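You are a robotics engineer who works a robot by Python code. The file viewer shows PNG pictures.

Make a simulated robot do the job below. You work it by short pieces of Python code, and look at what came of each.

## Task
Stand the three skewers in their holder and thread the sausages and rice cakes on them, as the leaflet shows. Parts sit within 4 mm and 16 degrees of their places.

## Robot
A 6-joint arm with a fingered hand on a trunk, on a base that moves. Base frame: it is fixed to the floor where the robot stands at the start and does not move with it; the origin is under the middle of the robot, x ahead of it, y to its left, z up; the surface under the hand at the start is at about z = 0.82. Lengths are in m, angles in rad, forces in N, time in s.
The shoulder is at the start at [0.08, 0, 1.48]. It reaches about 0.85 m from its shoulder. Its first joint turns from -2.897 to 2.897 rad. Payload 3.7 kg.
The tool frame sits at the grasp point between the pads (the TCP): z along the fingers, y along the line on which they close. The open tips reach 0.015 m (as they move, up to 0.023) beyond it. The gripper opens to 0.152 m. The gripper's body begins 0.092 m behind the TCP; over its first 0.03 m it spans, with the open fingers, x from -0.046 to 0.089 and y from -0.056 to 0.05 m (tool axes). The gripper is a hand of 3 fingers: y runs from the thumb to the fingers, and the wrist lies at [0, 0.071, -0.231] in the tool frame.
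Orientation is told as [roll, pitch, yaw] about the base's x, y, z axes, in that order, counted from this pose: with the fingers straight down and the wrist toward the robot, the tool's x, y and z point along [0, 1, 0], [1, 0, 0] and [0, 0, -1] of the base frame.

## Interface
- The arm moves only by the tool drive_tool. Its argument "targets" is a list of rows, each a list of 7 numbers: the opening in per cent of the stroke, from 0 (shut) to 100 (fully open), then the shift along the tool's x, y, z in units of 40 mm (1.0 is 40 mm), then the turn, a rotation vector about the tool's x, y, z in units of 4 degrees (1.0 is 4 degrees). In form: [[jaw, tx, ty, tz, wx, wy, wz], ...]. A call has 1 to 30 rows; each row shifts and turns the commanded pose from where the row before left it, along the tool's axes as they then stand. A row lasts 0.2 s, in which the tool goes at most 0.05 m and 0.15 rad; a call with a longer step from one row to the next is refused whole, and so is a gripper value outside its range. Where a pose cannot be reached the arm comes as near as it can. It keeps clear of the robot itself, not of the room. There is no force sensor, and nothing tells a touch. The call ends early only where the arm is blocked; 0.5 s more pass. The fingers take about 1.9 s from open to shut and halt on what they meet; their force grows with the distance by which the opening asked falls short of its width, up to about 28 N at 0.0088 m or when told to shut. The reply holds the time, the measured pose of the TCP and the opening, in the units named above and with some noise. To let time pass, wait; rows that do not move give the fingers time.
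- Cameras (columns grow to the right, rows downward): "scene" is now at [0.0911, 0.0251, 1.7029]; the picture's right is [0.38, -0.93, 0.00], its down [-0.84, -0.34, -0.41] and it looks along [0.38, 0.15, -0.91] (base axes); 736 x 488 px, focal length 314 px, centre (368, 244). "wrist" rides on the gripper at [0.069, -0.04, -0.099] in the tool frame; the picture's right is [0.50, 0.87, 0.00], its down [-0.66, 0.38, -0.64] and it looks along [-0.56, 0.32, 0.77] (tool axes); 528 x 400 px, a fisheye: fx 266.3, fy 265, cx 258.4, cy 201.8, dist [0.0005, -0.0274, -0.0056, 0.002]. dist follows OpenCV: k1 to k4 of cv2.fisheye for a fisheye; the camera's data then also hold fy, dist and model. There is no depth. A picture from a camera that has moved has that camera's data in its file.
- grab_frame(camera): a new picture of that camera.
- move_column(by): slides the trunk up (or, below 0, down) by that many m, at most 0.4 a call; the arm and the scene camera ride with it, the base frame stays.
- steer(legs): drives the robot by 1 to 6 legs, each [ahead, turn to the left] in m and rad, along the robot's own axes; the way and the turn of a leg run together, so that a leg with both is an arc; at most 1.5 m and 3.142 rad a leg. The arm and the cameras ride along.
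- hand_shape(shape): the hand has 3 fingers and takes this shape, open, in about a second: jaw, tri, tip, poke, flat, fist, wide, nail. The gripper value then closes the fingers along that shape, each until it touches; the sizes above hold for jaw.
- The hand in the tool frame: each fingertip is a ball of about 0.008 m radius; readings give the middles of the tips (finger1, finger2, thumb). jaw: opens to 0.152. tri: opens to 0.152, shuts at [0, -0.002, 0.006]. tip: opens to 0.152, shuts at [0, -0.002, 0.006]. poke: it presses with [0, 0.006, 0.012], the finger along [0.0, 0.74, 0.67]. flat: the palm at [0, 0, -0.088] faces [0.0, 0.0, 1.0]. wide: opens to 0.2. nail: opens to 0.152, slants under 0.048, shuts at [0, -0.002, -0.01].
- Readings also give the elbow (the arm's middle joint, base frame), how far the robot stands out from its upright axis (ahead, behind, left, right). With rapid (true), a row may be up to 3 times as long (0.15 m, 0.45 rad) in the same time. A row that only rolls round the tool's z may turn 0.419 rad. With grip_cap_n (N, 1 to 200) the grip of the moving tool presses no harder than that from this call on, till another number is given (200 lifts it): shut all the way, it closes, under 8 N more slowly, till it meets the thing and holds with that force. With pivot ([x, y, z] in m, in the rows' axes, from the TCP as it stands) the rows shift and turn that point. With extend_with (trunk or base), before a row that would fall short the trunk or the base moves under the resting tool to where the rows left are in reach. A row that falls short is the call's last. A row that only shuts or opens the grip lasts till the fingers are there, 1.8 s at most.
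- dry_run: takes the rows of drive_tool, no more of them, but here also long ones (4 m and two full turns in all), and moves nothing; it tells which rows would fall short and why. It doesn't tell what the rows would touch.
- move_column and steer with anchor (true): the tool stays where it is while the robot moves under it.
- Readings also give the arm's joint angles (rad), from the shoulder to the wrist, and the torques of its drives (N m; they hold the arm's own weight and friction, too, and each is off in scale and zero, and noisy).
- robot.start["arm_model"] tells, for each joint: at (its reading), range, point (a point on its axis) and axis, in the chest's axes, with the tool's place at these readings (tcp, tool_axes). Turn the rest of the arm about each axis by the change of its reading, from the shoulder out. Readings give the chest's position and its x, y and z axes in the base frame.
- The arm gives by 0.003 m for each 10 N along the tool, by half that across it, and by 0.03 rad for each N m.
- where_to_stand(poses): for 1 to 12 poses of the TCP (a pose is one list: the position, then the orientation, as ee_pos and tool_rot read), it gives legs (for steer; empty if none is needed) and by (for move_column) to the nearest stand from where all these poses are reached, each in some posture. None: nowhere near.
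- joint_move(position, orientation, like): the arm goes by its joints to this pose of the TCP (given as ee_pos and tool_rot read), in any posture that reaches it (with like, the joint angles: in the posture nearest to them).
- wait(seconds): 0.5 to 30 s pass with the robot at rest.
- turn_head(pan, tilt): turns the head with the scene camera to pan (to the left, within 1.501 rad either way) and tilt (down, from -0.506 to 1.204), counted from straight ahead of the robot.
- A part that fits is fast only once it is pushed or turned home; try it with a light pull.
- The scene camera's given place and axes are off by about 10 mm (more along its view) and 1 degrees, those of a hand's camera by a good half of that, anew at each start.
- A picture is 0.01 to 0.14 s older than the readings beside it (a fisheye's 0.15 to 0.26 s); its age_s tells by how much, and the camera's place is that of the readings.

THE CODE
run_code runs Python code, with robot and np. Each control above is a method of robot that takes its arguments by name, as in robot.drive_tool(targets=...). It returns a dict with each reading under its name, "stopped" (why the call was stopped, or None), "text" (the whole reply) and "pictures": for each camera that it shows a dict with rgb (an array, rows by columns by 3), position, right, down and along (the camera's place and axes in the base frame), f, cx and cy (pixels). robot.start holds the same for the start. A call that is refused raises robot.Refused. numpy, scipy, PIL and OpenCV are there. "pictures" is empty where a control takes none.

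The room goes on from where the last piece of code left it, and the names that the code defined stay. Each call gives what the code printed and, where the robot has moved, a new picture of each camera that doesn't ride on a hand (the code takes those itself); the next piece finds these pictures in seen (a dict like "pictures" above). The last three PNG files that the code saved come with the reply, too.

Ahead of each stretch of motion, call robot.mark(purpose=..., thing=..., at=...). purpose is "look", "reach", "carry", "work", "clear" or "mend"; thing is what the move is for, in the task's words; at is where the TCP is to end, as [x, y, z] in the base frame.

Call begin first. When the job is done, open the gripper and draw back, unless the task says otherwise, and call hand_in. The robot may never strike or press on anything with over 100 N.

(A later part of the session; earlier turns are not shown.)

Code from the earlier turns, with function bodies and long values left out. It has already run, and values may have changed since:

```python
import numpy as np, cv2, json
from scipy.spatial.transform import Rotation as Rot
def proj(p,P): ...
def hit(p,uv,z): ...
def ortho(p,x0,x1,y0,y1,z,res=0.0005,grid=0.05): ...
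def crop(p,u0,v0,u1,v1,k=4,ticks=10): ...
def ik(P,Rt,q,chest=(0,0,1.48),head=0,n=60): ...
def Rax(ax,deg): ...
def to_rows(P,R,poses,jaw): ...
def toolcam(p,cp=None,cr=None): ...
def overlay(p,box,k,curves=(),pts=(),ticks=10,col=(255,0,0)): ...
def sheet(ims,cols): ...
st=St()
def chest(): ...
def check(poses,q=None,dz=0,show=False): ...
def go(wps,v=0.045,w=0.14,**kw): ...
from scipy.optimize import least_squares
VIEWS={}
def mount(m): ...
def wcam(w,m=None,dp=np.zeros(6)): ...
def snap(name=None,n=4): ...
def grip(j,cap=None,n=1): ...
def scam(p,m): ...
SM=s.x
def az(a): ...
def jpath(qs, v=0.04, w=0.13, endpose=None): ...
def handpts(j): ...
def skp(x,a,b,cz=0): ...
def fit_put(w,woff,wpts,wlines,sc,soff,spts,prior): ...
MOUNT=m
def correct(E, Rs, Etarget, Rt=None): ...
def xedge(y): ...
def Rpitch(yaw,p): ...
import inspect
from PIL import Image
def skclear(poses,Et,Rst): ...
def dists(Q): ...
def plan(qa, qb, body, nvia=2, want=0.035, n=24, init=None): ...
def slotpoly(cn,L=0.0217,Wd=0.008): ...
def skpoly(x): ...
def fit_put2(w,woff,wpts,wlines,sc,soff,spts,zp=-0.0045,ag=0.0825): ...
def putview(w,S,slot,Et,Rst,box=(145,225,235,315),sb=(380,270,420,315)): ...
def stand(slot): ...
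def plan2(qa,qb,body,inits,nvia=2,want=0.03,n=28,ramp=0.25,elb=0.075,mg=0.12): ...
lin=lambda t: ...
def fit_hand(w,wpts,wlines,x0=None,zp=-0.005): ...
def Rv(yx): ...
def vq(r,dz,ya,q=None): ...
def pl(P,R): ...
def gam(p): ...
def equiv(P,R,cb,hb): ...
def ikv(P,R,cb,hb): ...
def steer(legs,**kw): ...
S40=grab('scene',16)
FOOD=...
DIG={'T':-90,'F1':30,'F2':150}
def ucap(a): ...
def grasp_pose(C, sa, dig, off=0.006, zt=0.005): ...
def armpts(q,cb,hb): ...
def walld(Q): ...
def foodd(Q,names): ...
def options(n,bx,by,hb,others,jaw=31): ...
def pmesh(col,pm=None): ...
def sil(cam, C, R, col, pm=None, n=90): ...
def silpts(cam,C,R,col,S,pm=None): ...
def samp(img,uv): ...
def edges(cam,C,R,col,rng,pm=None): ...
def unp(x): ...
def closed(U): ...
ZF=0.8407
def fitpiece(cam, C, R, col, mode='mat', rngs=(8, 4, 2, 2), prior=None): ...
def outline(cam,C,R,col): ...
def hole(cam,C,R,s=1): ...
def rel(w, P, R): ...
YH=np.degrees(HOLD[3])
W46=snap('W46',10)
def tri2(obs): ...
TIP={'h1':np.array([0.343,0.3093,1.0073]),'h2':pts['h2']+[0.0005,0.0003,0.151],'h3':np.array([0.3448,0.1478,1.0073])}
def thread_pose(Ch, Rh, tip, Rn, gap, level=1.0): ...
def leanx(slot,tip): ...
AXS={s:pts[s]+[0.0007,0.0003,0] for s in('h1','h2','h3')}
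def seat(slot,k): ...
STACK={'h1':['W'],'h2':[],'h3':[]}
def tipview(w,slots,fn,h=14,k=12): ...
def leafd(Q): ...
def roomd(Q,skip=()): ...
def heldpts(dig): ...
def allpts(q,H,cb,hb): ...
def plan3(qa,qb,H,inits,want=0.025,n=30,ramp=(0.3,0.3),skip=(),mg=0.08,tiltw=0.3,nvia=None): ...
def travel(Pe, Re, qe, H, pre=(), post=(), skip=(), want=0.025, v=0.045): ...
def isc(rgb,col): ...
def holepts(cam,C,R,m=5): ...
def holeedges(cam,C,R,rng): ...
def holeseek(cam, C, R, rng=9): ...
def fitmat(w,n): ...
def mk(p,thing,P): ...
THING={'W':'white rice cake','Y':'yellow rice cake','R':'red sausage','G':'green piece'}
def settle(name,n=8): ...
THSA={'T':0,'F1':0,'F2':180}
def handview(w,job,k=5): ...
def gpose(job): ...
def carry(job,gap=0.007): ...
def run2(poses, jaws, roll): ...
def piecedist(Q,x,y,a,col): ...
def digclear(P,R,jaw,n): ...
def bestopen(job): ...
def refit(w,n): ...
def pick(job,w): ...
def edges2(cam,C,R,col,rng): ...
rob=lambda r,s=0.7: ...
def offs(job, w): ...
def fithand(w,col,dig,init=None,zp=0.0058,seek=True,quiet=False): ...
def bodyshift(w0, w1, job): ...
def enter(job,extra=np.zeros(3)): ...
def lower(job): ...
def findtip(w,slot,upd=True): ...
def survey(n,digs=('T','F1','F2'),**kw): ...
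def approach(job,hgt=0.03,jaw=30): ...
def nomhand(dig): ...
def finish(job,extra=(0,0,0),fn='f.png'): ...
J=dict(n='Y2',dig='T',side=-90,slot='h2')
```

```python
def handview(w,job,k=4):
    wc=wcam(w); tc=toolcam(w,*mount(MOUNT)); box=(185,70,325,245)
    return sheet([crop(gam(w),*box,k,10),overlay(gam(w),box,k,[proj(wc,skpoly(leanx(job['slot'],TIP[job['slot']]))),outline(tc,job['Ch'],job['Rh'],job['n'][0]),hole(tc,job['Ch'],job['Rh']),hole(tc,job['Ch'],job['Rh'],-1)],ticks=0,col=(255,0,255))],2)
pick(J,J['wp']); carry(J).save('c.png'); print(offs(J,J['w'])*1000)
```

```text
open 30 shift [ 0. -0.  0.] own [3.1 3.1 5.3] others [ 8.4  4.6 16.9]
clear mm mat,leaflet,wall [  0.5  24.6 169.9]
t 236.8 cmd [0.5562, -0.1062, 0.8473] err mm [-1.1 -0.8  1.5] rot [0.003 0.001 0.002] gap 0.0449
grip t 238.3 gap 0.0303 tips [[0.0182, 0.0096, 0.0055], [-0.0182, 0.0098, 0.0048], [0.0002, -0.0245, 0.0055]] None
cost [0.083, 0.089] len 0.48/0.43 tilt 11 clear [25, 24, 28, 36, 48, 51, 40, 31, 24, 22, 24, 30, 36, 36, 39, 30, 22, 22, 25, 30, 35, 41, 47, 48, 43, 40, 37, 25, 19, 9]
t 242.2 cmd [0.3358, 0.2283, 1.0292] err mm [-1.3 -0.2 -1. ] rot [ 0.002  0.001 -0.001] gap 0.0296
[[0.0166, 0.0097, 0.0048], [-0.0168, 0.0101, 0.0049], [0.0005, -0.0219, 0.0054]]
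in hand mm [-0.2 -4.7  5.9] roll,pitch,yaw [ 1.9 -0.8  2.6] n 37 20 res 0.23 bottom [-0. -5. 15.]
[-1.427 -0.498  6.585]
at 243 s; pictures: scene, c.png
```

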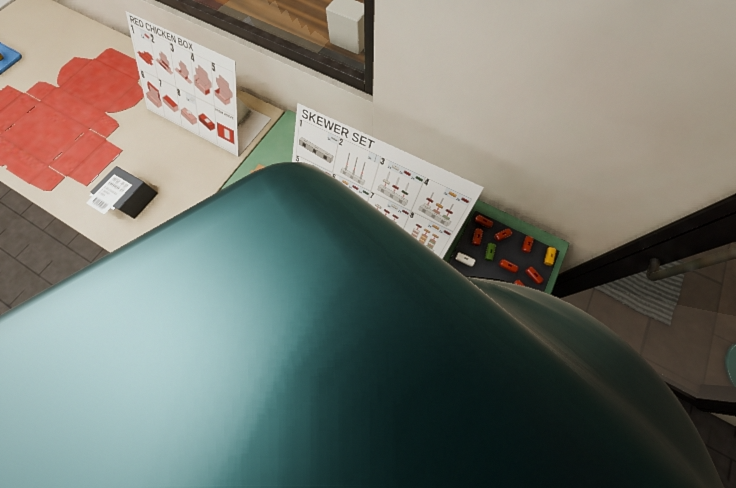

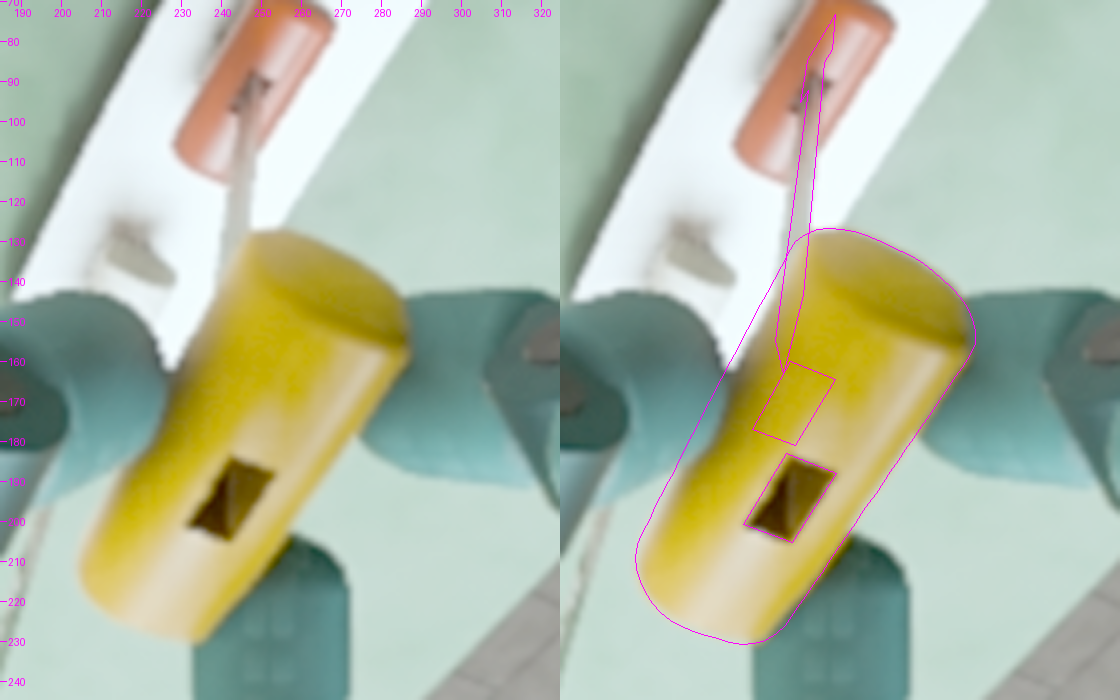

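```python
finish(J)
```

```text
sideways mm [ 1.7  0.6 -6.5]
t 245.0 cmd [0.3375, 0.2289, 0.9987] err mm [-2.6 -0.9 -1.5] rot [-0.001 -0.005  0.001] gap 0.0295
piece shift px (np.float64(0.0), np.float64(2.0)) 0.43 tips [[0.0166, 0.0097, 0.0048], [-0.0168, 0.0101, 0.0049], [0.0005, -0.0219, 0.0054]]
t 247.2 cmd [0.3378, 0.2282, 0.9287] err mm [ 0.7 -0.  -1.4] rot [-0.003 -0.005  0.001] gap 0.029
piece z at release 0.9220 seat 0.8951 [[0.0166, 0.0097, 0.0048], [-0.0168, 0.0101, 0.0049], [0.0005, -0.0219, 0.0054]]
grip t 248.6 gap 0.0455 tips [[0.0256, 0.0147, 0.0058], [-0.0264, 0.0144, 0.0069], [-0.0003, -0.0303, 0.006]] None
t 250.0 cmd [0.3378, 0.2282, 1.029] err mm [-1.2 -2.2 -0.7] rot [0.002 0.003 0.002] gap 0.046
h2 tip lean mm [3.4 1.2] was [0.  0.5] score 42.8 [236.3 163.3]
{'h1': ['W'], 'h2': ['R', 'Y'], 'h3': ['G']}
at 251 s; pictures: scene, f.png
```

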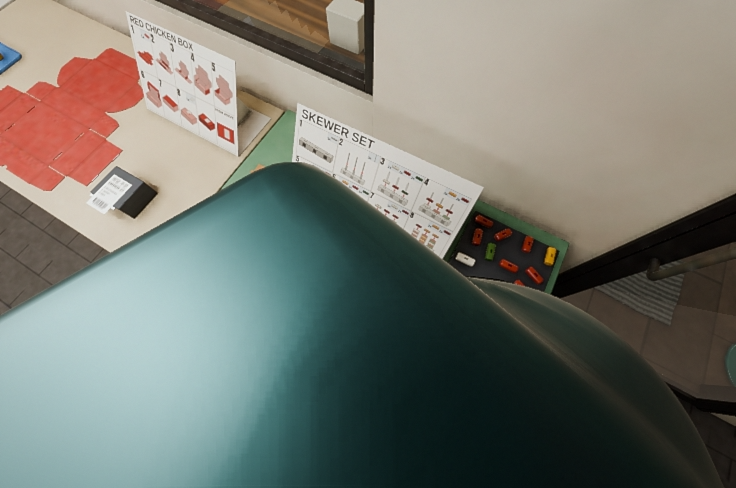

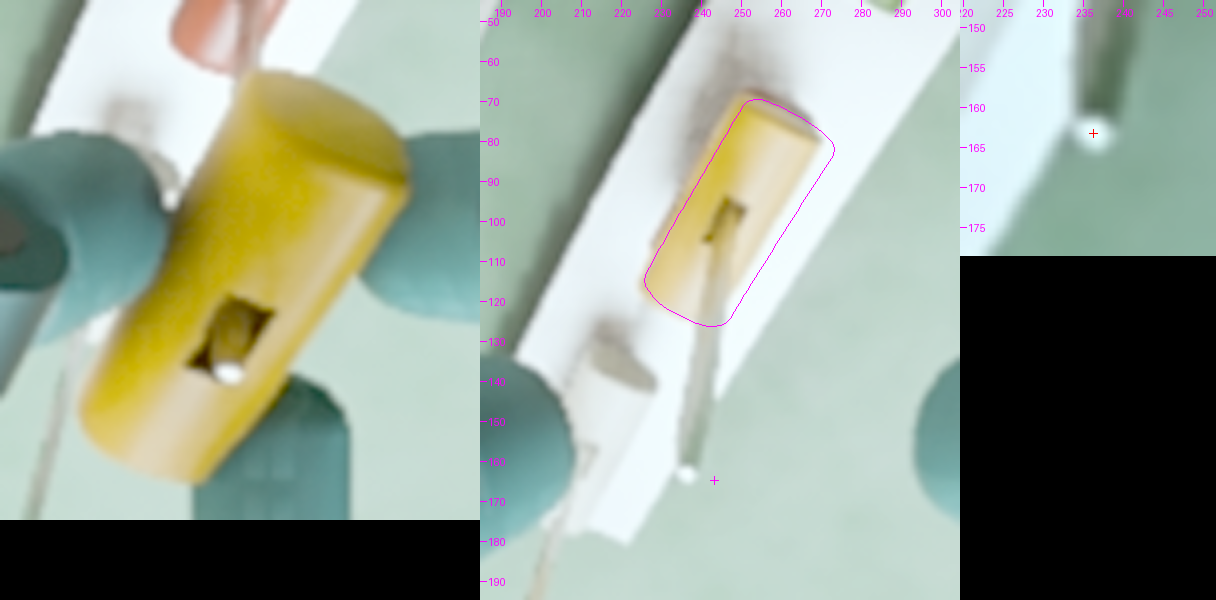

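```python
src=inspect.getsource(enter).replace('<=2.3','<=3.2 and sc>0.3'); exec(src)
def lower(job,bias=-0.0008):
    w=job['w1']; slot=job['slot']; k=len(STACK[slot]); zc=0.8563+0.0115+0.0091+0.0182*k
    Rd=w['R']; sg=1 if THSA[job['dig']]==0 else -1
    Pd=np.r_[AXS[slot][:2],zc+0.003]+az(YH)*bias*sg-Rd@job['Ch']; Pd[2]=max(Pd[2],0.928); Pc,_=rel(w,Pd,Rd)
    mk('work',THING[job['n'][0]],Pd); dz=st.P[2]-Pc[2]; f=min(0.6,0.012/dz)
    go([(st.P+(Pc-st.P)*[f,f,f],None,0,0.007),(Pc+[0,0,0.004],None,0,0.016),(Pc,None,0,0.005)] if dz>0.022 else [(Pc,None,0,0.006)])
    print('piece z at release %.4f seat %.4f'%((Pd+Rd@job['Ch'])[2],zc),st.last['fingertips'])
    mk('clear',THING[job['n'][0]],[Pd[0],Pd[1],1.03]); grip(30); STACK[slot].append(job['n'][0])
    wr=snap('r'+job['n'],2); job['wr']=wr
    Rn=grasp_pose(np.zeros(3),THSA[job['dig']]+YH,job['dig'])[1]
    go([(st.P+[0,0,0.006],None,30,0.008),(np.array([st.P[0],st.P[1],1.029]),Rn,30,0.028)])
    w2=settle('x'+job['n']); job['w2']=w2; wc=wcam(w2)
    return overlay(gam(w2),(190,45,320,195),4,[outline(wc,*seat(slot,k),job['n'][0])],pts=[np.ravel(proj(wc,np.r_[AXS[slot][:2],1.0073]))],ticks=10,col=(255,0,255))
J=dict(n='R6',dig='F2',side=90,slot='h3',trunk=1.43)
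Pg,Rg=gpose(J); cb,hb=chest(); Pp=Pg+[0,0,0.03+0.048]; m,qe=ikv(Pp,Rg,cb,hb)
poses,roll,d=travel(Pp,Rg,qe,handpts(30),want=0.022); print(check(poses,show=True),roll)
print(robot.dry_run(targets=to_rows(st.P,st.R,poses,30)[:30])['text'])
```

```text
cost [0.294, 0.191] len 0.57/0.54 tilt 44 clear [14, 21, 22, 30, 35, 38, 40, 43, 40, 31, 29, 29, 22, 33, 32, 23, 31, 40, 47, 26, 22, 40, 67, 70, 64, 61, 61, 61, 60, 61]
[0.35  0.221 1.035] [-1.46 -0.12  2.34 -0.64 -1.82 -2.12] 0.19 [0.17 0.   1.14]
[0.366 0.212 1.042] [-1.38 -0.14  2.38 -0.64 -1.85 -1.94] 0.16 [ 0.17 -0.    1.14]
[0.383 0.2   1.049] [-1.29 -0.16  2.41 -0.64 -1.87 -1.77] 0.13 [ 0.16 -0.01  1.14]
[0.401 0.185 1.054] [-1.19 -0.19  2.44 -0.62 -1.9  -1.59] 0.11 [ 0.16 -0.01  1.14]
[0.419 0.166 1.056] [-1.09 -0.21  2.45 -0.59 -1.91 -1.4 ] 0.09 [ 0.15 -0.02  1.14]
[0.435 0.143 1.055] [-0.97 -0.23  2.45 -0.54 -1.92 -1.22] 0.08 [ 0.14 -0.02  1.14]
[0.45  0.117 1.051] [-0.85 -0.25  2.44 -0.47 -1.93 -1.05] 0.08 [ 0.13 -0.02  1.14]
[0.462 0.09  1.043] [-0.73 -0.26  2.42 -0.4  -1.93 -0.87] 0.08 [ 0.12 -0.01  1.14]
[0.472 0.062 1.034] [-0.61 -0.27  2.38 -0.32 -1.93 -0.69] 0.08 [ 0.12 -0.01  1.14]
[0.481 0.035 1.023] [-0.5  -0.26  2.33 -0.24 -1.93 -0.51] 0.08 [ 0.12 -0.    1.14]
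[0.491 0.008 1.01 ] [-0.39 -0.24  2.27 -0.16 -1.93 -0.33] 0.08 [0.13 0.01 1.14]
[ 0.501 -0.019  0.997] [-0.3  -0.2   2.2  -0.07 -1.93 -0.14] 0.08 [0.14 0.01 1.14]
[ 0.514 -0.045  0.984] [-0.22 -0.15  2.11  0.01 -1.93  0.06] 0.08 [0.16 0.01 1.14]
[ 0.528 -0.07   0.972] [-0.15 -0.07  2.    0.1  -1.92  0.27] 0.08 [0.19 0.   1.14]
[ 0.544 -0.095  0.962] [-0.09  0.02  1.88  0.19 -1.91  0.48] 0.1 [ 0.22 -0.    1.14]
[ 0.561 -0.118  0.953] [-0.04  0.11  1.75  0.27 -1.88  0.7 ] 0.13 [ 0.25 -0.02  1.14]
[ 0.577 -0.139  0.947] [ 0.01  0.21  1.6   0.35 -1.83  0.91] 0.18 [ 0.27 -0.03  1.15]
[ 0.591 -0.157  0.94 ] [ 0.05  0.3   1.46  0.43 -1.74  1.1 ] 0.26 [ 0.3  -0.05  1.16]
[ 0.604 -0.173  0.935] [ 0.1   0.38  1.31  0.5  -1.64  1.29] 0.37 [ 0.32 -0.06  1.17]
[ 0.615 -0.187  0.93 ] [ 0.13  0.46  1.16  0.56 -1.52  1.46] 0.49 [ 0.34 -0.08  1.19]
[ 0.625 -0.199  0.926] [ 0.17  0.53  1.02  0.63 -1.4   1.63] 0.61 [ 0.35 -0.1   1.2 ]
[ 0.635 -0.209  0.925] [ 0.21  0.6   0.88  0.68 -1.27  1.78] 0.58 [ 0.36 -0.11  1.22]
{'margin': np.float64(0.08), 'maxstep': np.float64(0.22), 'elbowz': np.float64(1.135), 'q': array([ 0.21,  0.6 ,  0.  ,  0.88,  0.68, -1.27,  1.78])} True
every row is in reach
fingertips at the last pose, as now bent (base frame): [[0.638, -0.24, 0.92], [0.606, -0.198, 0.919], [0.659, -0.192, 0.92]]
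at 251 s; pictures: scene
```

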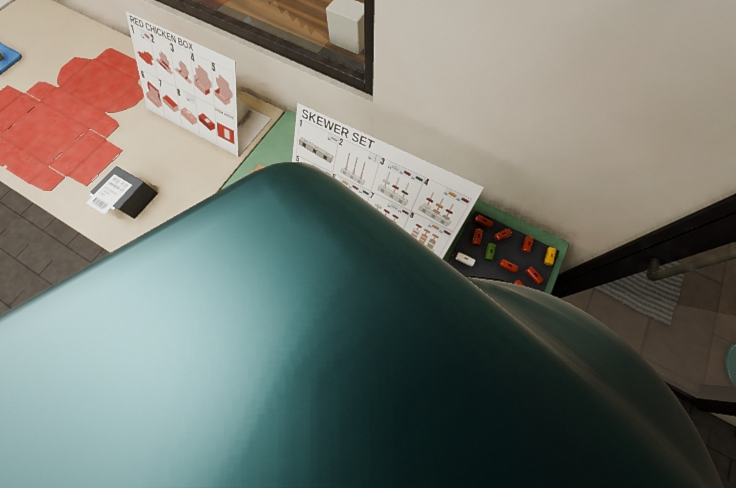

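```python
def travel(Pe,Re,qe,H,pre=(),post=(),skip=(),want=0.025,v=0.045):
    cb,hb=chest(); qn=np.array(st.last['joint angles']); qs0=[qn]; qs1=[qe]
    for d in pre: q,e=ik(st.P+d,st.R,qs0[-1],cb,hb); assert e<2e-3,('pre',e); qs0.append(q)
    for d in post[::-1]: q,e=ik(Pe+d,Re,qs1[0],cb,hb); assert e<2e-3,('post',e); qs1.insert(0,q)
    qa,qb=qs0[-1],qs1[0]; L=lambda t:qa+(qb-qa)*t; roll=abs(qb[6]-qa[6])>2.3
    inits=[[L(t)+np.array(d)*np.sin(np.pi*t) for t in (0.25,0.5,0.75)] for d in ([0,0,0,0.25,0,0,0],[0,-0.25,0,0.45,0,-0.25,0],[0,-0.45,0,0.65,0,-0.4,0])]
    Q,d=plan3(qa,qb,H,inits,want=want+0.01*roll,skip=skip,n=40 if roll else 30)
    poses=jpath(qs0[:-1]+list(Q)+qs1[1:],endpose=(Pe,Re),v=v,w=0.25 if roll else 0.14)
    assert d[2:-2].min()>min(0.016,d[0]-0.001,d[-1]-0.001),d
    return poses,roll,d
approach(J).save('p.png')
```

```text
cost [0.554, 0.16, 0.217] len 0.58/0.54 tilt 42 clear [14, 21, 29, 32, 35, 38, 42, 47, 47, 45, 43, 42, 42, 44, 41, 37, 34, 35, 38, 41, 42, 32, 32, 37, 44, 56, 44, 32, 32, 45, 66, 85, 81, 74, 69, 65, 64, 62, 62, 61]
t 256.2 cmd [0.6348, -0.2095, 0.9255] err mm [-0.4 -0.5  0. ] rot [ 0.005  0.004 -0.005] gap 0.046
trunk way clear 17.8
column t 257.4 None err mm [-0.4 -1.4  1.6] [0.1014, 0.0347, 1.4305] gap 0.046
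R6 at [0.6255, -0.2074] 68.9 moved mm [-3.5 -0.4] 1.9 n 79 20 res 0.22
   R5 [-2.1 -0.5] 1.9
   Y1 [-5.2 -0.6] 1.3
at 258 s; pictures: scene, p.png
```

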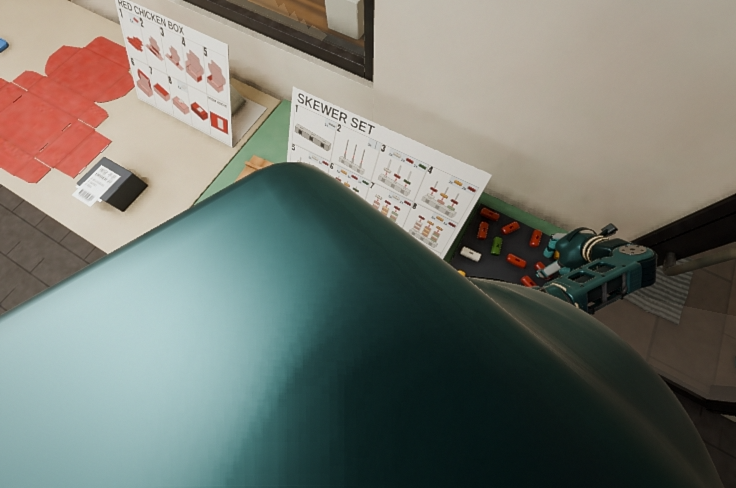

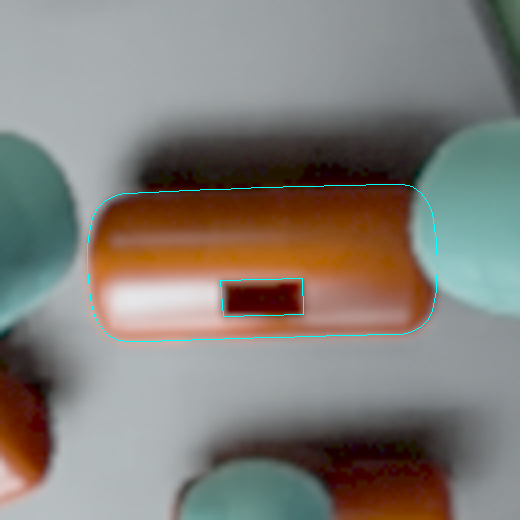

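```python
pick(J,J['wp']); carry(J).save('c.png'); print(offs(J,J['w'])*1000)
```

```text
open 29 shift [0. 0. 0.] own [3.3 4.5 3.3] others [36.5  9.6 21.8]
clear mm mat,leaflet,wall [  0.5 208.4  63.1]
t 259.3 cmd [0.6321, -0.2091, 0.8466] err mm [-1.1 -1.5  0.2] rot [ 0.003  0.002 -0.003] gap 0.0454
grip t 261.0 gap 0.0273 tips [[0.0164, 0.0088, 0.0046], [-0.0212, 0.0118, 0.0059], [0.0007, -0.0194, 0.0051]] None
column t 262.2 None err mm [ 0.3 -0.1  0. ] [0.1019, 0.0349, 1.4767] gap 0.0254
cost [0.154, 0.1, 0.107] len 0.49/0.47 tilt 9 clear [44, 41, 41, 44, 50, 56, 63, 71, 80, 73, 61, 53, 44, 31, 23, 22, 28, 38, 47, 57, 63, 59, 53, 50, 51, 57, 44, 29, 17, 9]
t 265.5 cmd [0.3563, 0.1502, 1.0292] err mm [-1.8 -0.5  1.2] rot [-0.008 -0.     0.004] gap 0.0252
[[0.0169, 0.0105, 0.0053], [-0.0202, 0.0124, 0.0061], [-0.0004, -0.0183, 0.006]]
in hand mm [-5.2  3.7  5.9] roll,pitch,yaw [-1.   0.3  7. ] n 17 20 res 0.30 bottom [-5.1  3.7 15. ]
[-1.667 -1.367  7.554]
at 266 s; pictures: scene, c.png
```

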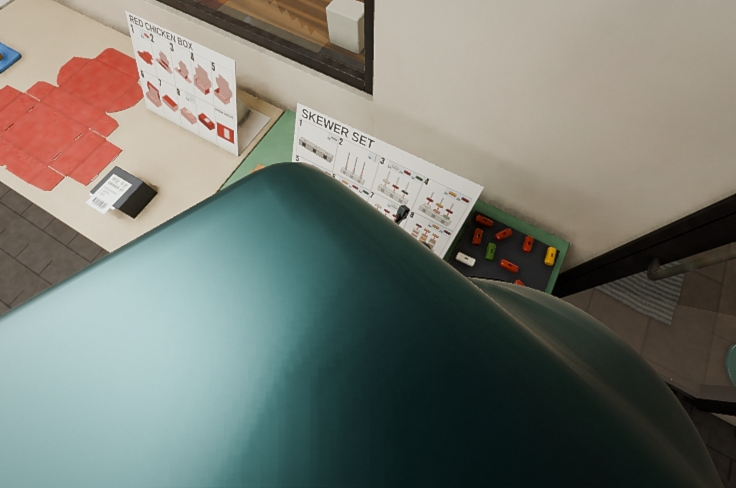

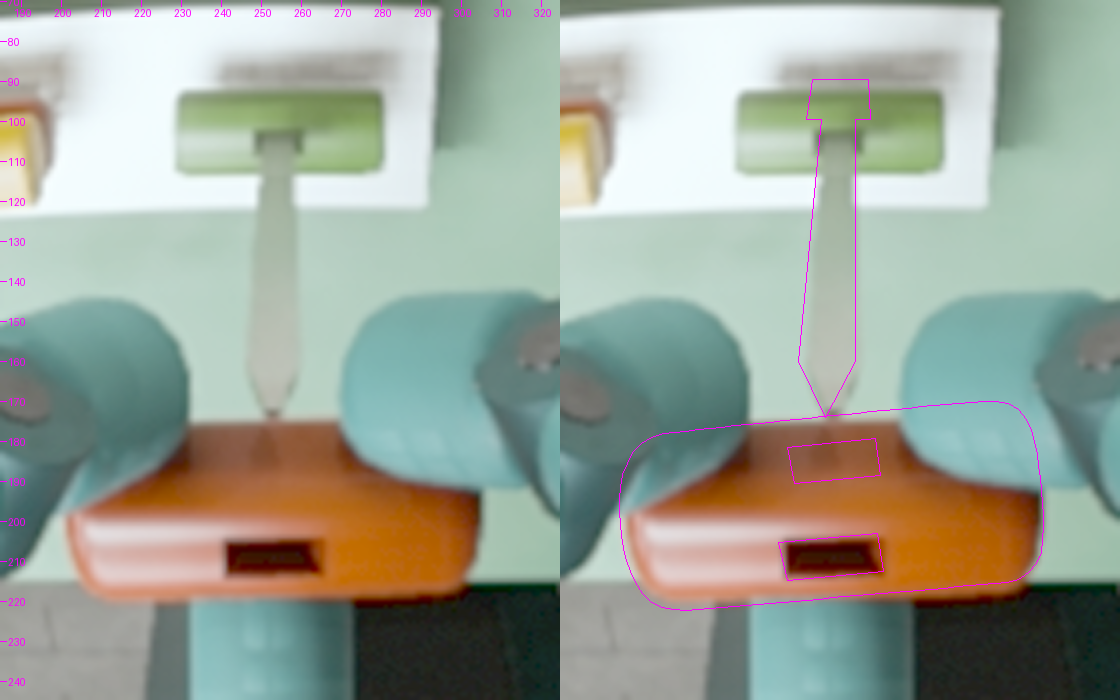

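```python
def holepts2(cam,C,R,sx,sy,m=5):
    cs=np.array([[a*sx,b*sy,0.0091] for a,b in [(1,1),(1,-1),(-1,-1),(-1,1),(1,1)]]); t=np.linspace(0.2,0.8,m)[:,None]
    return proj(cam,C+np.vstack([cs[i]*(1-t)+cs[i+1]*t for i in range(4)])@R.T)
def fithand(w,col,dig,init=None,zp=0.0058,seek=True,quiet=False):
    tc=toolcam(w,*mount(MOUNT)); C0,R0_=nomhand(dig); img=w['rgb'].astype(float)
    pose=lambda x:(x[:3],R0_@Rot.from_rotvec(x[3:6]/0.02).as_matrix())
    x=np.r_[C0,0,0,0,0.0054,0.0027]
    if seek:
        sc,duv=holeseek(tc,*pose(x)); top=x[:3]+pose(x)[1][:,2]*0.0091; x[:3]+=np.ravel(hit(tc,np.ravel(proj(tc,top))+duv,top[2]))-top
    for it,rng in enumerate((4,3,3,3)):
        C,R=pose(x); S,U,N,ok=edges2(tc,C,R,col,rng); M=pmesh(col); L=M[S[0]]*(1-S[2][:,None])+M[S[1]]*S[2][:,None]
        ok&=~isc(samp(img,U-N*2.5),'T')
        if dig!='F2': ok&=(np.abs(L[:,0])>0.019)&((L[:,1]<0.003)|(np.abs(L[:,0])>0.0235))
        else: ok&=~isc(samp(img,U+N*2.5),'T')
        Uh,Nh,okh=holeedges(tc,C,R,2)
        def f(x):
            C,R=pose(x); return np.r_[rob(np.sum((silpts(tc,C,R,col,S)-U)*N,1)[ok],2.0)*0.3,rob(np.sum((holepts2(tc,C,R,x[6],x[7])-Uh)*Nh,1)[okh],1.0),(x[2]-zp)/0.0004,x[3]/0.02/0.04,x[4]/0.02/0.02,x[5]/0.02/0.04,(x[6]-0.0054)/0.0003,(x[7]-0.0027)/0.0003]
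        s=least_squares(f,x,x_scale=0.001); x=s.x
    C,R=pose(x)
    if not quiet: print('in hand mm',(C*1000).round(1),'roll,pitch,yaw',np.degrees(x[3:6]/0.02).round(1),'hole',(x[6:]*2000).round(1),'n',ok.sum(),okh.sum(),'res %.2f'%np.median(np.abs(s.fun)),'bottom',((C-R[:,2]*0.0091)*1000).round(1))
    return C,R
fithand(W46,'W','T')
J['Ch'],J['Rh']=fithand(J['w'],'R','F2')
t=np.ravel(hit(wcam(J['w']),np.array([253,174.3]),1.0073)); print((t-TIP['h3'])*1000); TIP['h3']=t
print(offs(J,J['w'])*1000)
sheet([crop(gam(J['w']),225,155,285,225,9,5),handview(J['w'],J).crop((560,0,1120,700))],2).save('c.png')
```

```text
in hand mm [ 0.6 -6.5  5.9] roll,pitch,yaw [ 0.4 -0.4 -0.2] hole [11.2  5.2] n 35 20 res 0.21 bottom [ 0.6 -6.5 15. ]
in hand mm [-5.5  3.7  5.9] roll,pitch,yaw [ 0.3 -0.   1.1] hole [10.6  5.4] n 39 20 res 0.20 bottom [-5.6  3.7 15. ]
[-0.18  -1.133  0.   ]
[-1.959 -0.057  7.562]
at 266 s; pictures: c.png
```

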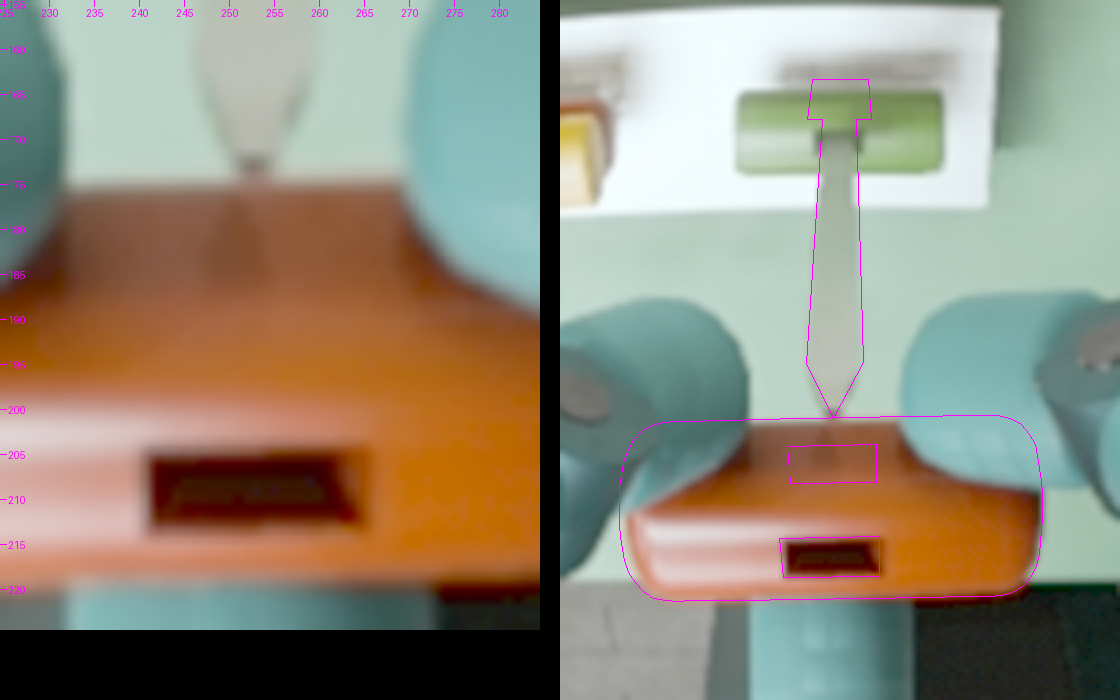

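```python
finish(J,(-0.0006,0,0))
```

```text
sideways mm [ 1.3 -0.1 -7.5]
t 268.3 cmd [0.357, 0.15, 0.9977] err mm [-0.3 -2.  -0.3] rot [-0.004 -0.003  0.001] gap 0.0249
piece shift px (np.float64(0.0), np.float64(-1.0)) 0.71 tips [[0.0161, 0.0095, 0.0055], [-0.0202, 0.0124, 0.0061], [-0.0004, -0.0183, 0.006]]
t 270.5 cmd [0.3542, 0.15, 0.9277] err mm [ 0.7 -0.8  0.9] rot [-0.004 -0.003  0.001] gap 0.0248
piece z at release 0.9221 seat 0.8951 [[0.0162, 0.0102, 0.006], [-0.0202, 0.0124, 0.0061], [-0.0004, -0.0183, 0.006]]
grip t 271.7 gap 0.0473 tips [[0.026, 0.0147, 0.0057], [-0.0276, 0.0155, 0.0057], [-0.0011, -0.0312, 0.0059]] None
t 273.1 cmd [0.3542, 0.15, 1.029] err mm [-0.5  0.   0.4] rot [-0.003 -0.003 -0.003] gap 0.0476
h3 tip lean mm [4.4 1. ] was [4.2 0.4] score 31.2 [252.7 171.9]
{'h1': ['W'], 'h2': ['R', 'Y'], 'h3': ['G', 'R']}
at 274 s; pictures: scene, f.png
```

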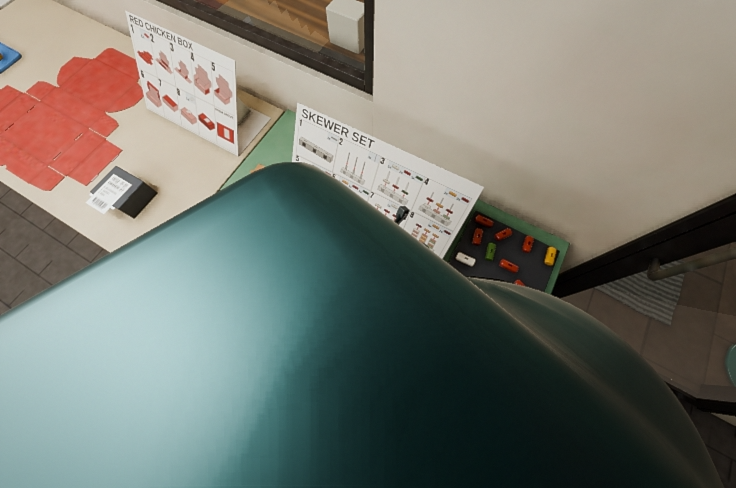

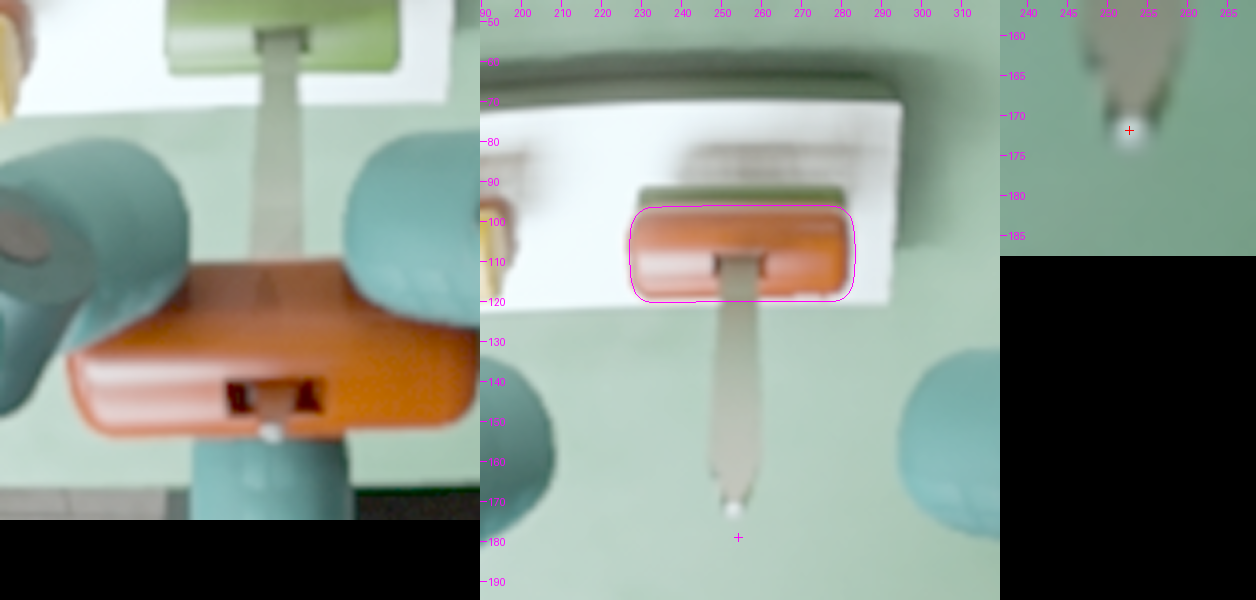

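```python
wY=VIEWS['pY2']; wY=wY if isinstance(wY,dict) and 'rgb' in wY else wY[0]
print(wY.keys())
wc=wcam(wY)
ortho(gam(wc),0.66,0.84,-0.32,0.14,0.82,0.0004,0.02).save('a.png')
ortho(gam(scam(S40,SM)),0.66,0.84,-0.32,0.14,0.82,0.0004,0.02).save('b.png')
```

```text
dict_keys(['position', 'right', 'down', 'along', 'f', 'cx', 'cy', 'fy', 'dist', 'model', 'age_s', 'rgb', 'tips', 'P', 'R'])
at 274 s; pictures: a.png, b.png
```

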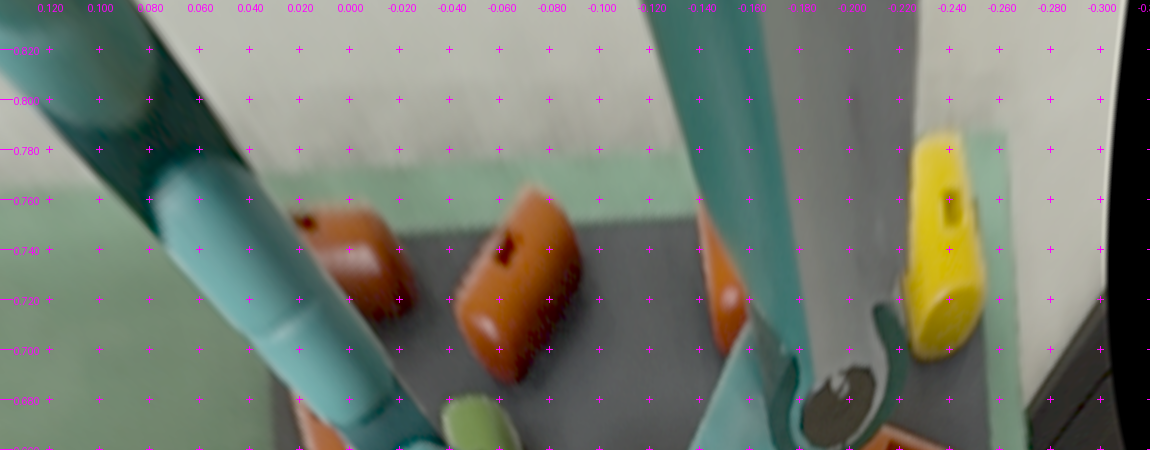

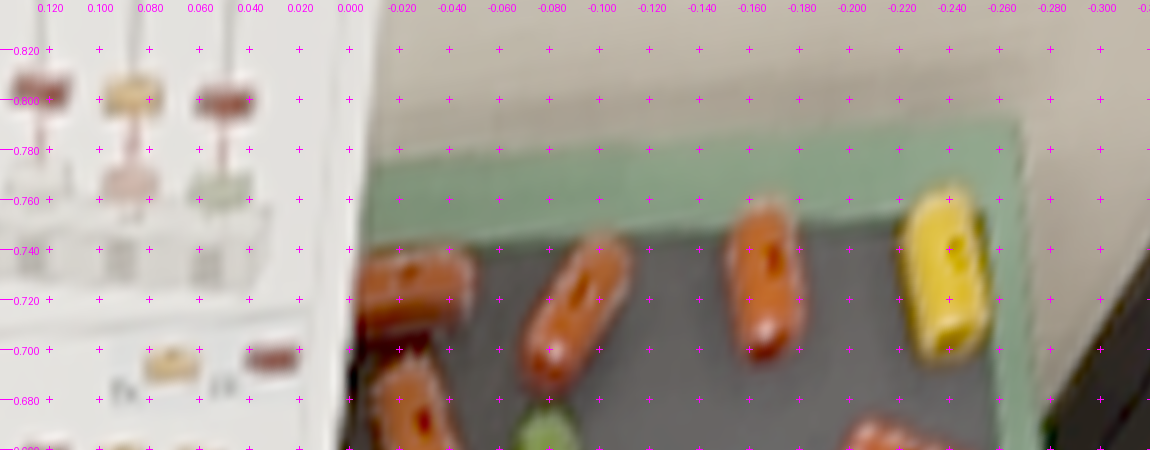

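```python
WALL=0.775
J=dict(n='R2',dig='F1',side=-90,slot='h1')
approach(J).save('p.png')
```

```text
cost [0.217, 0.09, 0.32] len 0.43/0.36 tilt 11 clear [21, 21, 22, 22, 22, 24, 26, 29, 34, 42, 51, 54, 45, 38, 36, 39, 44, 52, 55, 48, 40, 31, 22, 22, 32, 28, 22, 23, 30, 28]
t 276.7 cmd [0.6449, -0.0119, 0.8772] err mm [-0.4 -0.6  1.8] rot [-0.002  0.004 -0.003] gap 0.0476
R2 at [0.6424, -0.0194] 15.1 moved mm [-4.1 -1.4] 0.1 n 86 20 res 0.42
   R1 [-4.9 -2.3] 0.1
   R3 [-1.8 -1.5] -0.5
at 277 s; pictures: scene, p.png
```

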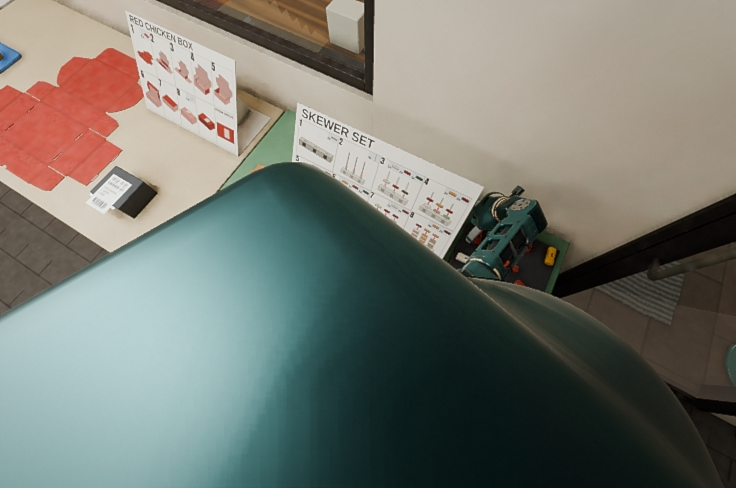

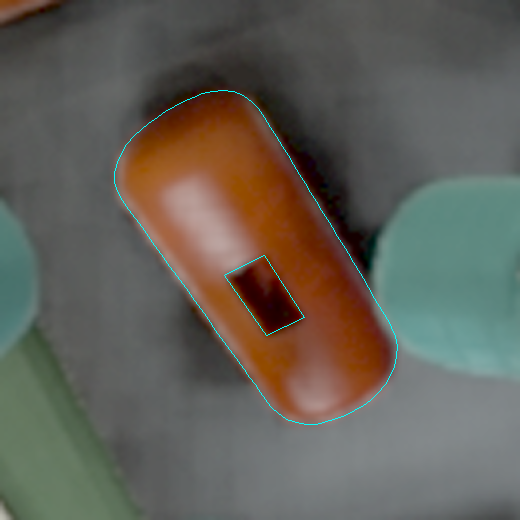

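```python
def multi(n,views,est=None):
    x=np.r_[FOOD[n][:2] if est is None else est[:2],ZF,np.radians(FOOD[n][2] if est is None else est[2])*0.02]; cams=[wcam(VIEWS[v]) for v in views]
    for rng in (6,4,2,2):
        pose=lambda x:(x[:3],Rax('z',np.degrees(x[3]/0.02)))
        E_=[edges(cm,*pose(x),n[0],rng) for cm in cams]
        f=lambda x:np.concatenate([np.sum((silpts(cm,*pose(x),n[0],S)-U)*N,1)[ok] for cm,(S,U,N,ok) in zip(cams,E_)])
        s=least_squares(f,x,loss='soft_l1',f_scale=0.5,x_scale=0.001); x=s.x
    print(n,views,x[:3].round(4).tolist(),round(np.degrees(x[3]/0.02),1),[int(e[3].sum()) for e in E_],'res %.2f'%np.median(np.abs(s.fun)))
multi('R2',['pR2','pY2']); multi('R2',['pR2','W42']); multi('R3',['pR2','pY2']); multi('G1',['pR2','pY2']); multi('R5',['pR6','pY2']); multi('R7',['pR6','pY2']); multi('W1',['pR2','pY2']); multi('W1',['pR2','pR8']); multi('W2',['pG2','pR8']); multi('R6',['pR6','pY2'],[0.627,-0.207,68])
```

```text
R2 ['pR2', 'pY2'] [0.6433, -0.0196, 0.8418] 15.9 [85, 31] res 0.37
R2 ['pR2', 'W42'] [0.643, -0.0195, 0.8416] 15.3 [86, 74] res 0.37
R3 ['pR2', 'pY2'] [0.6914, -0.0804, 0.8411] -31.2 [84, 62] res 0.41
G1 ['pR2', 'pY2'] [0.6206, -0.0728, 0.8416] 14.7 [9, 46] res 0.29
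R5 ['pR6', 'pY2'] [0.6113, -0.1349, 0.8421] 95.9 [54, 33] res 0.32
R7 ['pR6', 'pY2'] [0.5718, -0.1929, 0.8418] 71.8 [19, 90] res 0.24
W1 ['pR2', 'pY2'] [0.5584, -0.0303, 0.8483] 95.3 [36, 66] res 0.45
W1 ['pR2', 'pR8'] [0.5564, -0.0233, 0.8473] 95.8 [30, 90] res 0.81
W2 ['pG2', 'pR8'] [0.4928, -0.0974, 0.8437] 87.9 [46, 45] res 0.91
R6 ['pR6', 'pY2'] [0.6261, -0.2075, 0.8416] 68.7 [79, 72] res 0.32
at 277 s; pictures: none, as the robot has not moved
```

```python
ZF=0.8414
refit(J['wp'],'R2'); pick(J,J['wp']); carry(J).save('c.png'); print(offs(J,J['w'])*1000)
```

```text
R2 at [0.6427, -0.0195] 15.4 moved mm [ 0.3 -0.1] 0.2 n 85 20 res 0.35
   R1 [ 0.1 -0.1] 0.0
   R3 [0.1 0.2] 0.0
open 29 shift [ 0. -0.  0.] own [4.5 3.3 3.3] others [ 8.1 27.8 14.2]
clear mm mat,leaflet,wall [ 1.2 45.  31.7]
t 278.6 cmd [0.6417, -0.0132, 0.8469] err mm [ 0.8 -0.4  0.2] rot [-0.004  0.003 -0.003] gap 0.0434
grip t 279.7 gap 0.0274 tips [[0.0201, 0.0122, 0.0069], [-0.0174, 0.0109, 0.005], [0.0005, -0.0211, 0.006]] None
cost [3.647, 0.226, 0.135] len 0.58/0.47 tilt 14 clear [26, 25, 37, 39, 41, 36, 22, 22, 35, 43, 32, 31, 33, 36, 42, 42, 37, 32, 32, 36, 43, 51, 51, 47, 41, 36, 35, 26, 19, 9]
t 284.3 cmd [0.3358, 0.3087, 1.0292] err mm [-1.8 -0.1  0.7] rot [ 0.001 -0.001 -0.002] gap 0.0275
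[[0.0201, 0.0122, 0.0069], [-0.0174, 0.0109, 0.005], [-0.0008, -0.0204, 0.0069]]
in hand mm [6.3 4.  5.9] roll,pitch,yaw [ 0.8 -0.1  0.1] hole [11.3  5.5] n 28 20 res 0.23 bottom [ 6.4  4.1 15. ]
[ 1.066 -0.487  7.486]
at 285 s; pictures: scene, c.png
```

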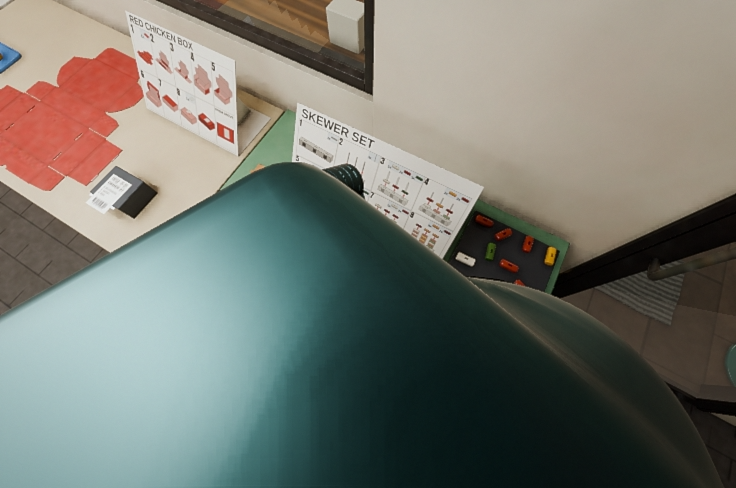

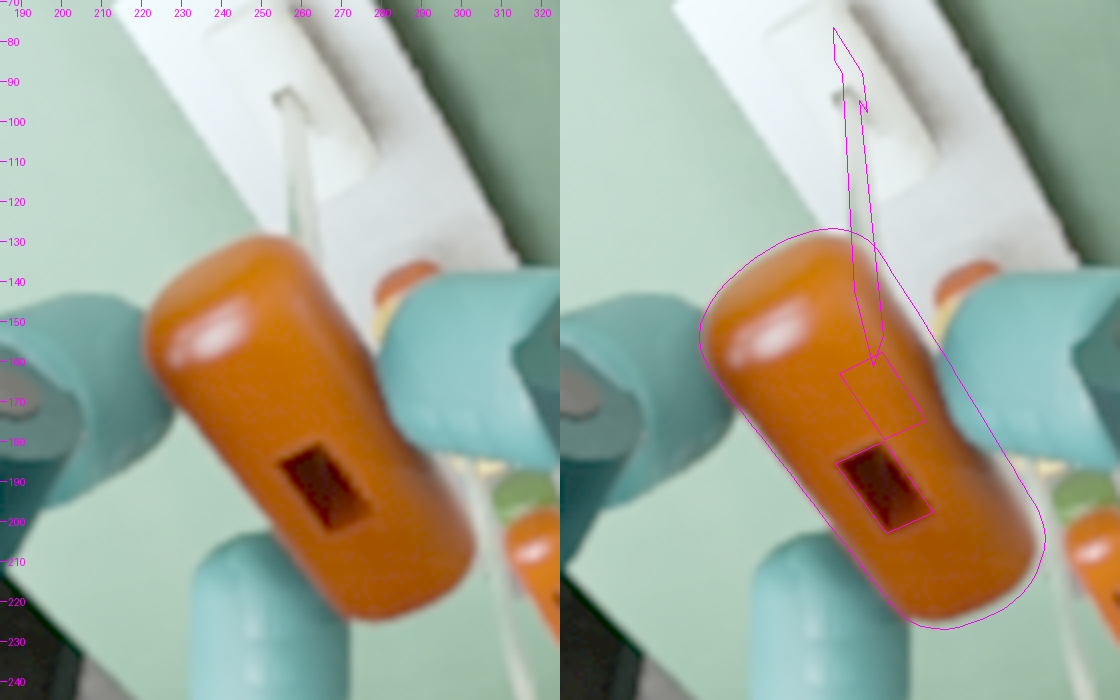

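```python
finish(J,(0.0003,0,0))
```

```text
sideways mm [-0.6  0.5 -7.4]
t 287.0 cmd [0.3344, 0.3091, 0.9978] err mm [-0.5 -1.5  0.4] rot [-0.001  0.002 -0.004] gap 0.0275
piece shift px (np.float64(-1.0), np.float64(1.0)) 0.48 tips [[0.0201, 0.0122, 0.0069], [-0.0174, 0.0109, 0.005], [-0.0008, -0.0204, 0.0069]]
t 289.2 cmd [0.3282, 0.3089, 0.9274] err mm [-0.5 -0.4  1. ] rot [-0.001  0.002 -0.004] gap 0.0275
piece z at release 0.9220 seat 0.8951 [[0.0201, 0.0122, 0.0069], [-0.0174, 0.0109, 0.005], [-0.0008, -0.0204, 0.0069]]
grip t 290.1 gap 0.0452 tips [[0.0273, 0.0156, 0.0066], [-0.0263, 0.0155, 0.0071], [-0.0001, -0.0312, 0.0059]] None
t 291.5 cmd [0.3282, 0.3089, 1.029] err mm [-1.3 -0.5 -0.6] rot [-0.001  0.001 -0.002] gap 0.045
h1 tip lean mm [1.9 1.1] was [5. 1.] score 19.6 [269.7 158.6]
{'h1': ['W', 'R'], 'h2': ['R', 'Y'], 'h3': ['G', 'R']}
at 292 s; pictures: scene, f.png
```

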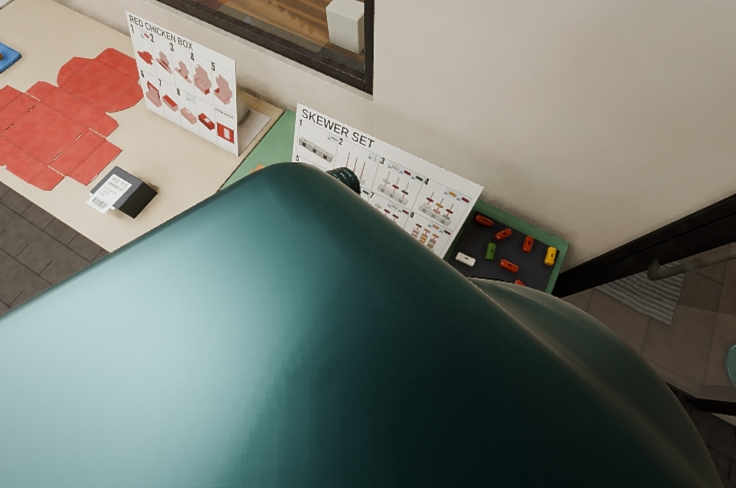

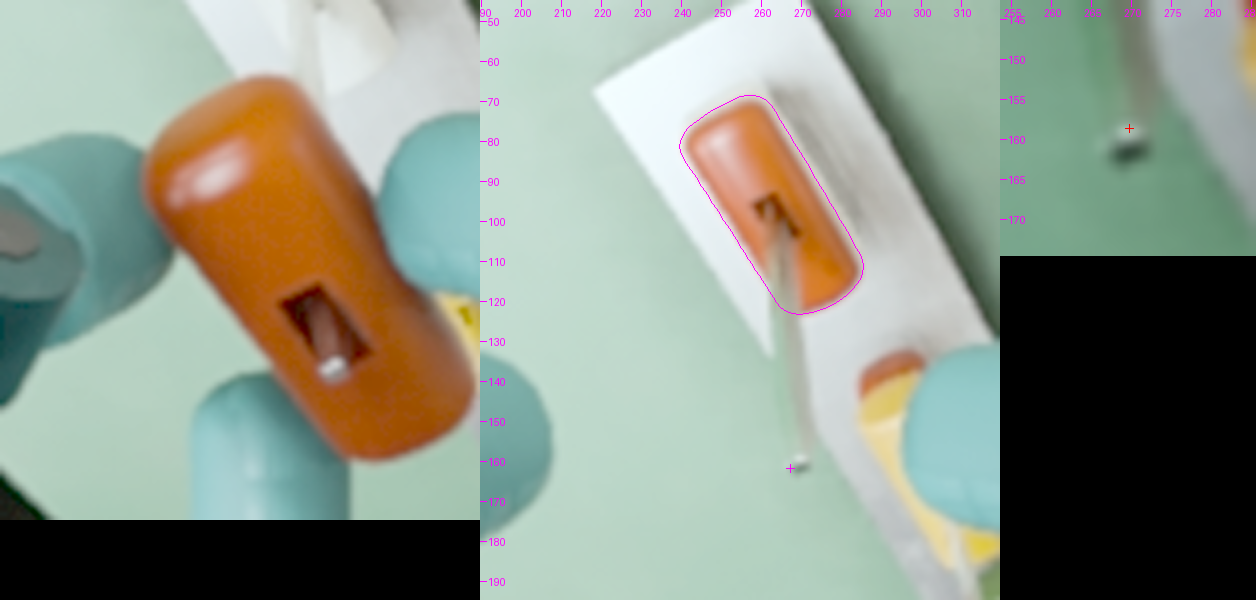

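```python
def settip(w,slot,uv): TIP[slot]=np.ravel(hit(wcam(w),np.array(uv),1.0073)); print(slot,((TIP[slot]-AXS[slot])[:2]*1000).round(1))
settip(J['w2'],'h1',(269.7,160.3))
print(FOOD['W1'])
cb,hb=chest()
def detail(job,zs=(0,0.03),jaw=29,trunk=1.478):
    P,R=gpose(job); cz=np.r_[cb[:2],trunk]
    for z in zs:
        m,q=ikv(P+[0,0,z],R,cz,hb); X=allpts(q,handpts(jaw),cz,hb)[0]; D=roomd(X[:,:3],(job['n'],))-X[:,3]
        print(job.get('tilt'),job.get('dyaw'),z,'m %.2f q7 %.2f'%(m,q[6]),[(nm,int(D[i].min()*1000),int(D[i].argmin())) for nm,i in (('mat',1),('leaf',3),('wall',4),('food',5))])
for tilt in ([0,0,0],[4,0,0],[0,4,0],[0,-4,0]): detail(dict(n='W1',dig='F2',side=90,tilt=tilt))
survey('R5'); survey('R1'); survey('R3')
```

```text
h1 [1.5 0.2]
[np.float64(0.5582836121760585), np.float64(-0.02269149932013551), 96.27045866892121]
[0, 0, 0] None 0 m 0.67 q7 1.59 [('mat', 1, 18), ('leaf', 10, 27), ('wall', 104, 30), ('food', 11, 11)]
[0, 0, 0] None 0.03 m 0.57 q7 1.67 [('mat', 31, 9), ('leaf', 5, 27), ('wall', 104, 30), ('food', 28, 9)]
[4, 0, 0] None 0 m 0.64 q7 1.54 [('mat', 0, 0), ('leaf', 19, 27), ('wall', 105, 30), ('food', 9, 3)]
[4, 0, 0] None 0.03 m 0.55 q7 1.63 [('mat', 29, 0), ('leaf', 15, 27), ('wall', 105, 30), ('food', 27, 0)]
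[0, 4, 0] None 0 m 0.64 q7 1.63 [('mat', 0, 0), ('leaf', 15, 27), ('wall', 97, 30), ('food', 10, 3)]
[0, 4, 0] None 0.03 m 0.54 q7 1.71 [('mat', 29, 0), ('leaf', 9, 27), ('wall', 97, 30), ('food', 27, 0)]
[0, -4, 0] None 0 m 0.70 q7 1.54 [('mat', 0, 9), ('leaf', 6, 27), ('wall', 112, 30), ('food', 9, 12)]
[0, -4, 0] None 0.03 m 0.60 q7 1.62 [('mat', 29, 9), ('leaf', 3, 27), ('wall', 112, 30), ('food', 27, 9)]
R5 T -90 trunk 1.478 m 0.58 0.50 q7 2.42 leaflet 123 wall 105 others 1.5
R5 F1 90 trunk 1.478 m 0.64 0.79 q7 -2.11 leaflet 52 wall 108 others 11.4
R5 F2 -90 trunk 1.458 m 0.27 0.41 q7 -1.15 leaflet 48 wall 85 others 1.5
R5 F2 90 trunk 1.458 m 0.32 0.53 q7 1.32 leaflet 131 wall 59 others 11.4
R1 T -90 trunk 1.478 m 0.12 0.06 q7 2.88 leaflet 6 wall 9 others 6.6
R1 F1 90 trunk 1.418 m 0.30 0.53 q7 -1.80 leaflet -50 wall 12 others 30.7
R1 F2 -90 trunk 1.318 m 0.18 0.06 q7 -1.09 leaflet -51 wall -13 others 6.6
R1 F2 90 trunk 1.398 m 0.29 0.51 q7 1.64 leaflet 53 wall -36 others 30.7
R3 T -90 trunk 1.298 m 0.15 0.04 q7 -1.15 leaflet -4 wall -16 others 7.3
R3 T 90 trunk 1.398 m 0.37 0.57 q7 1.63 leaflet 105 wall -14 others 5.0
R3 F1 -90 trunk 1.458 m 0.14 0.09 q7 2.86 leaflet 52 wall 11 others 7.3
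R3 F2 90 trunk 1.438 m 0.27 0.53 q7 -1.80 leaflet 5 wall 34 others 5.0
at 292 s; pictures: none, as the robot has not moved
```

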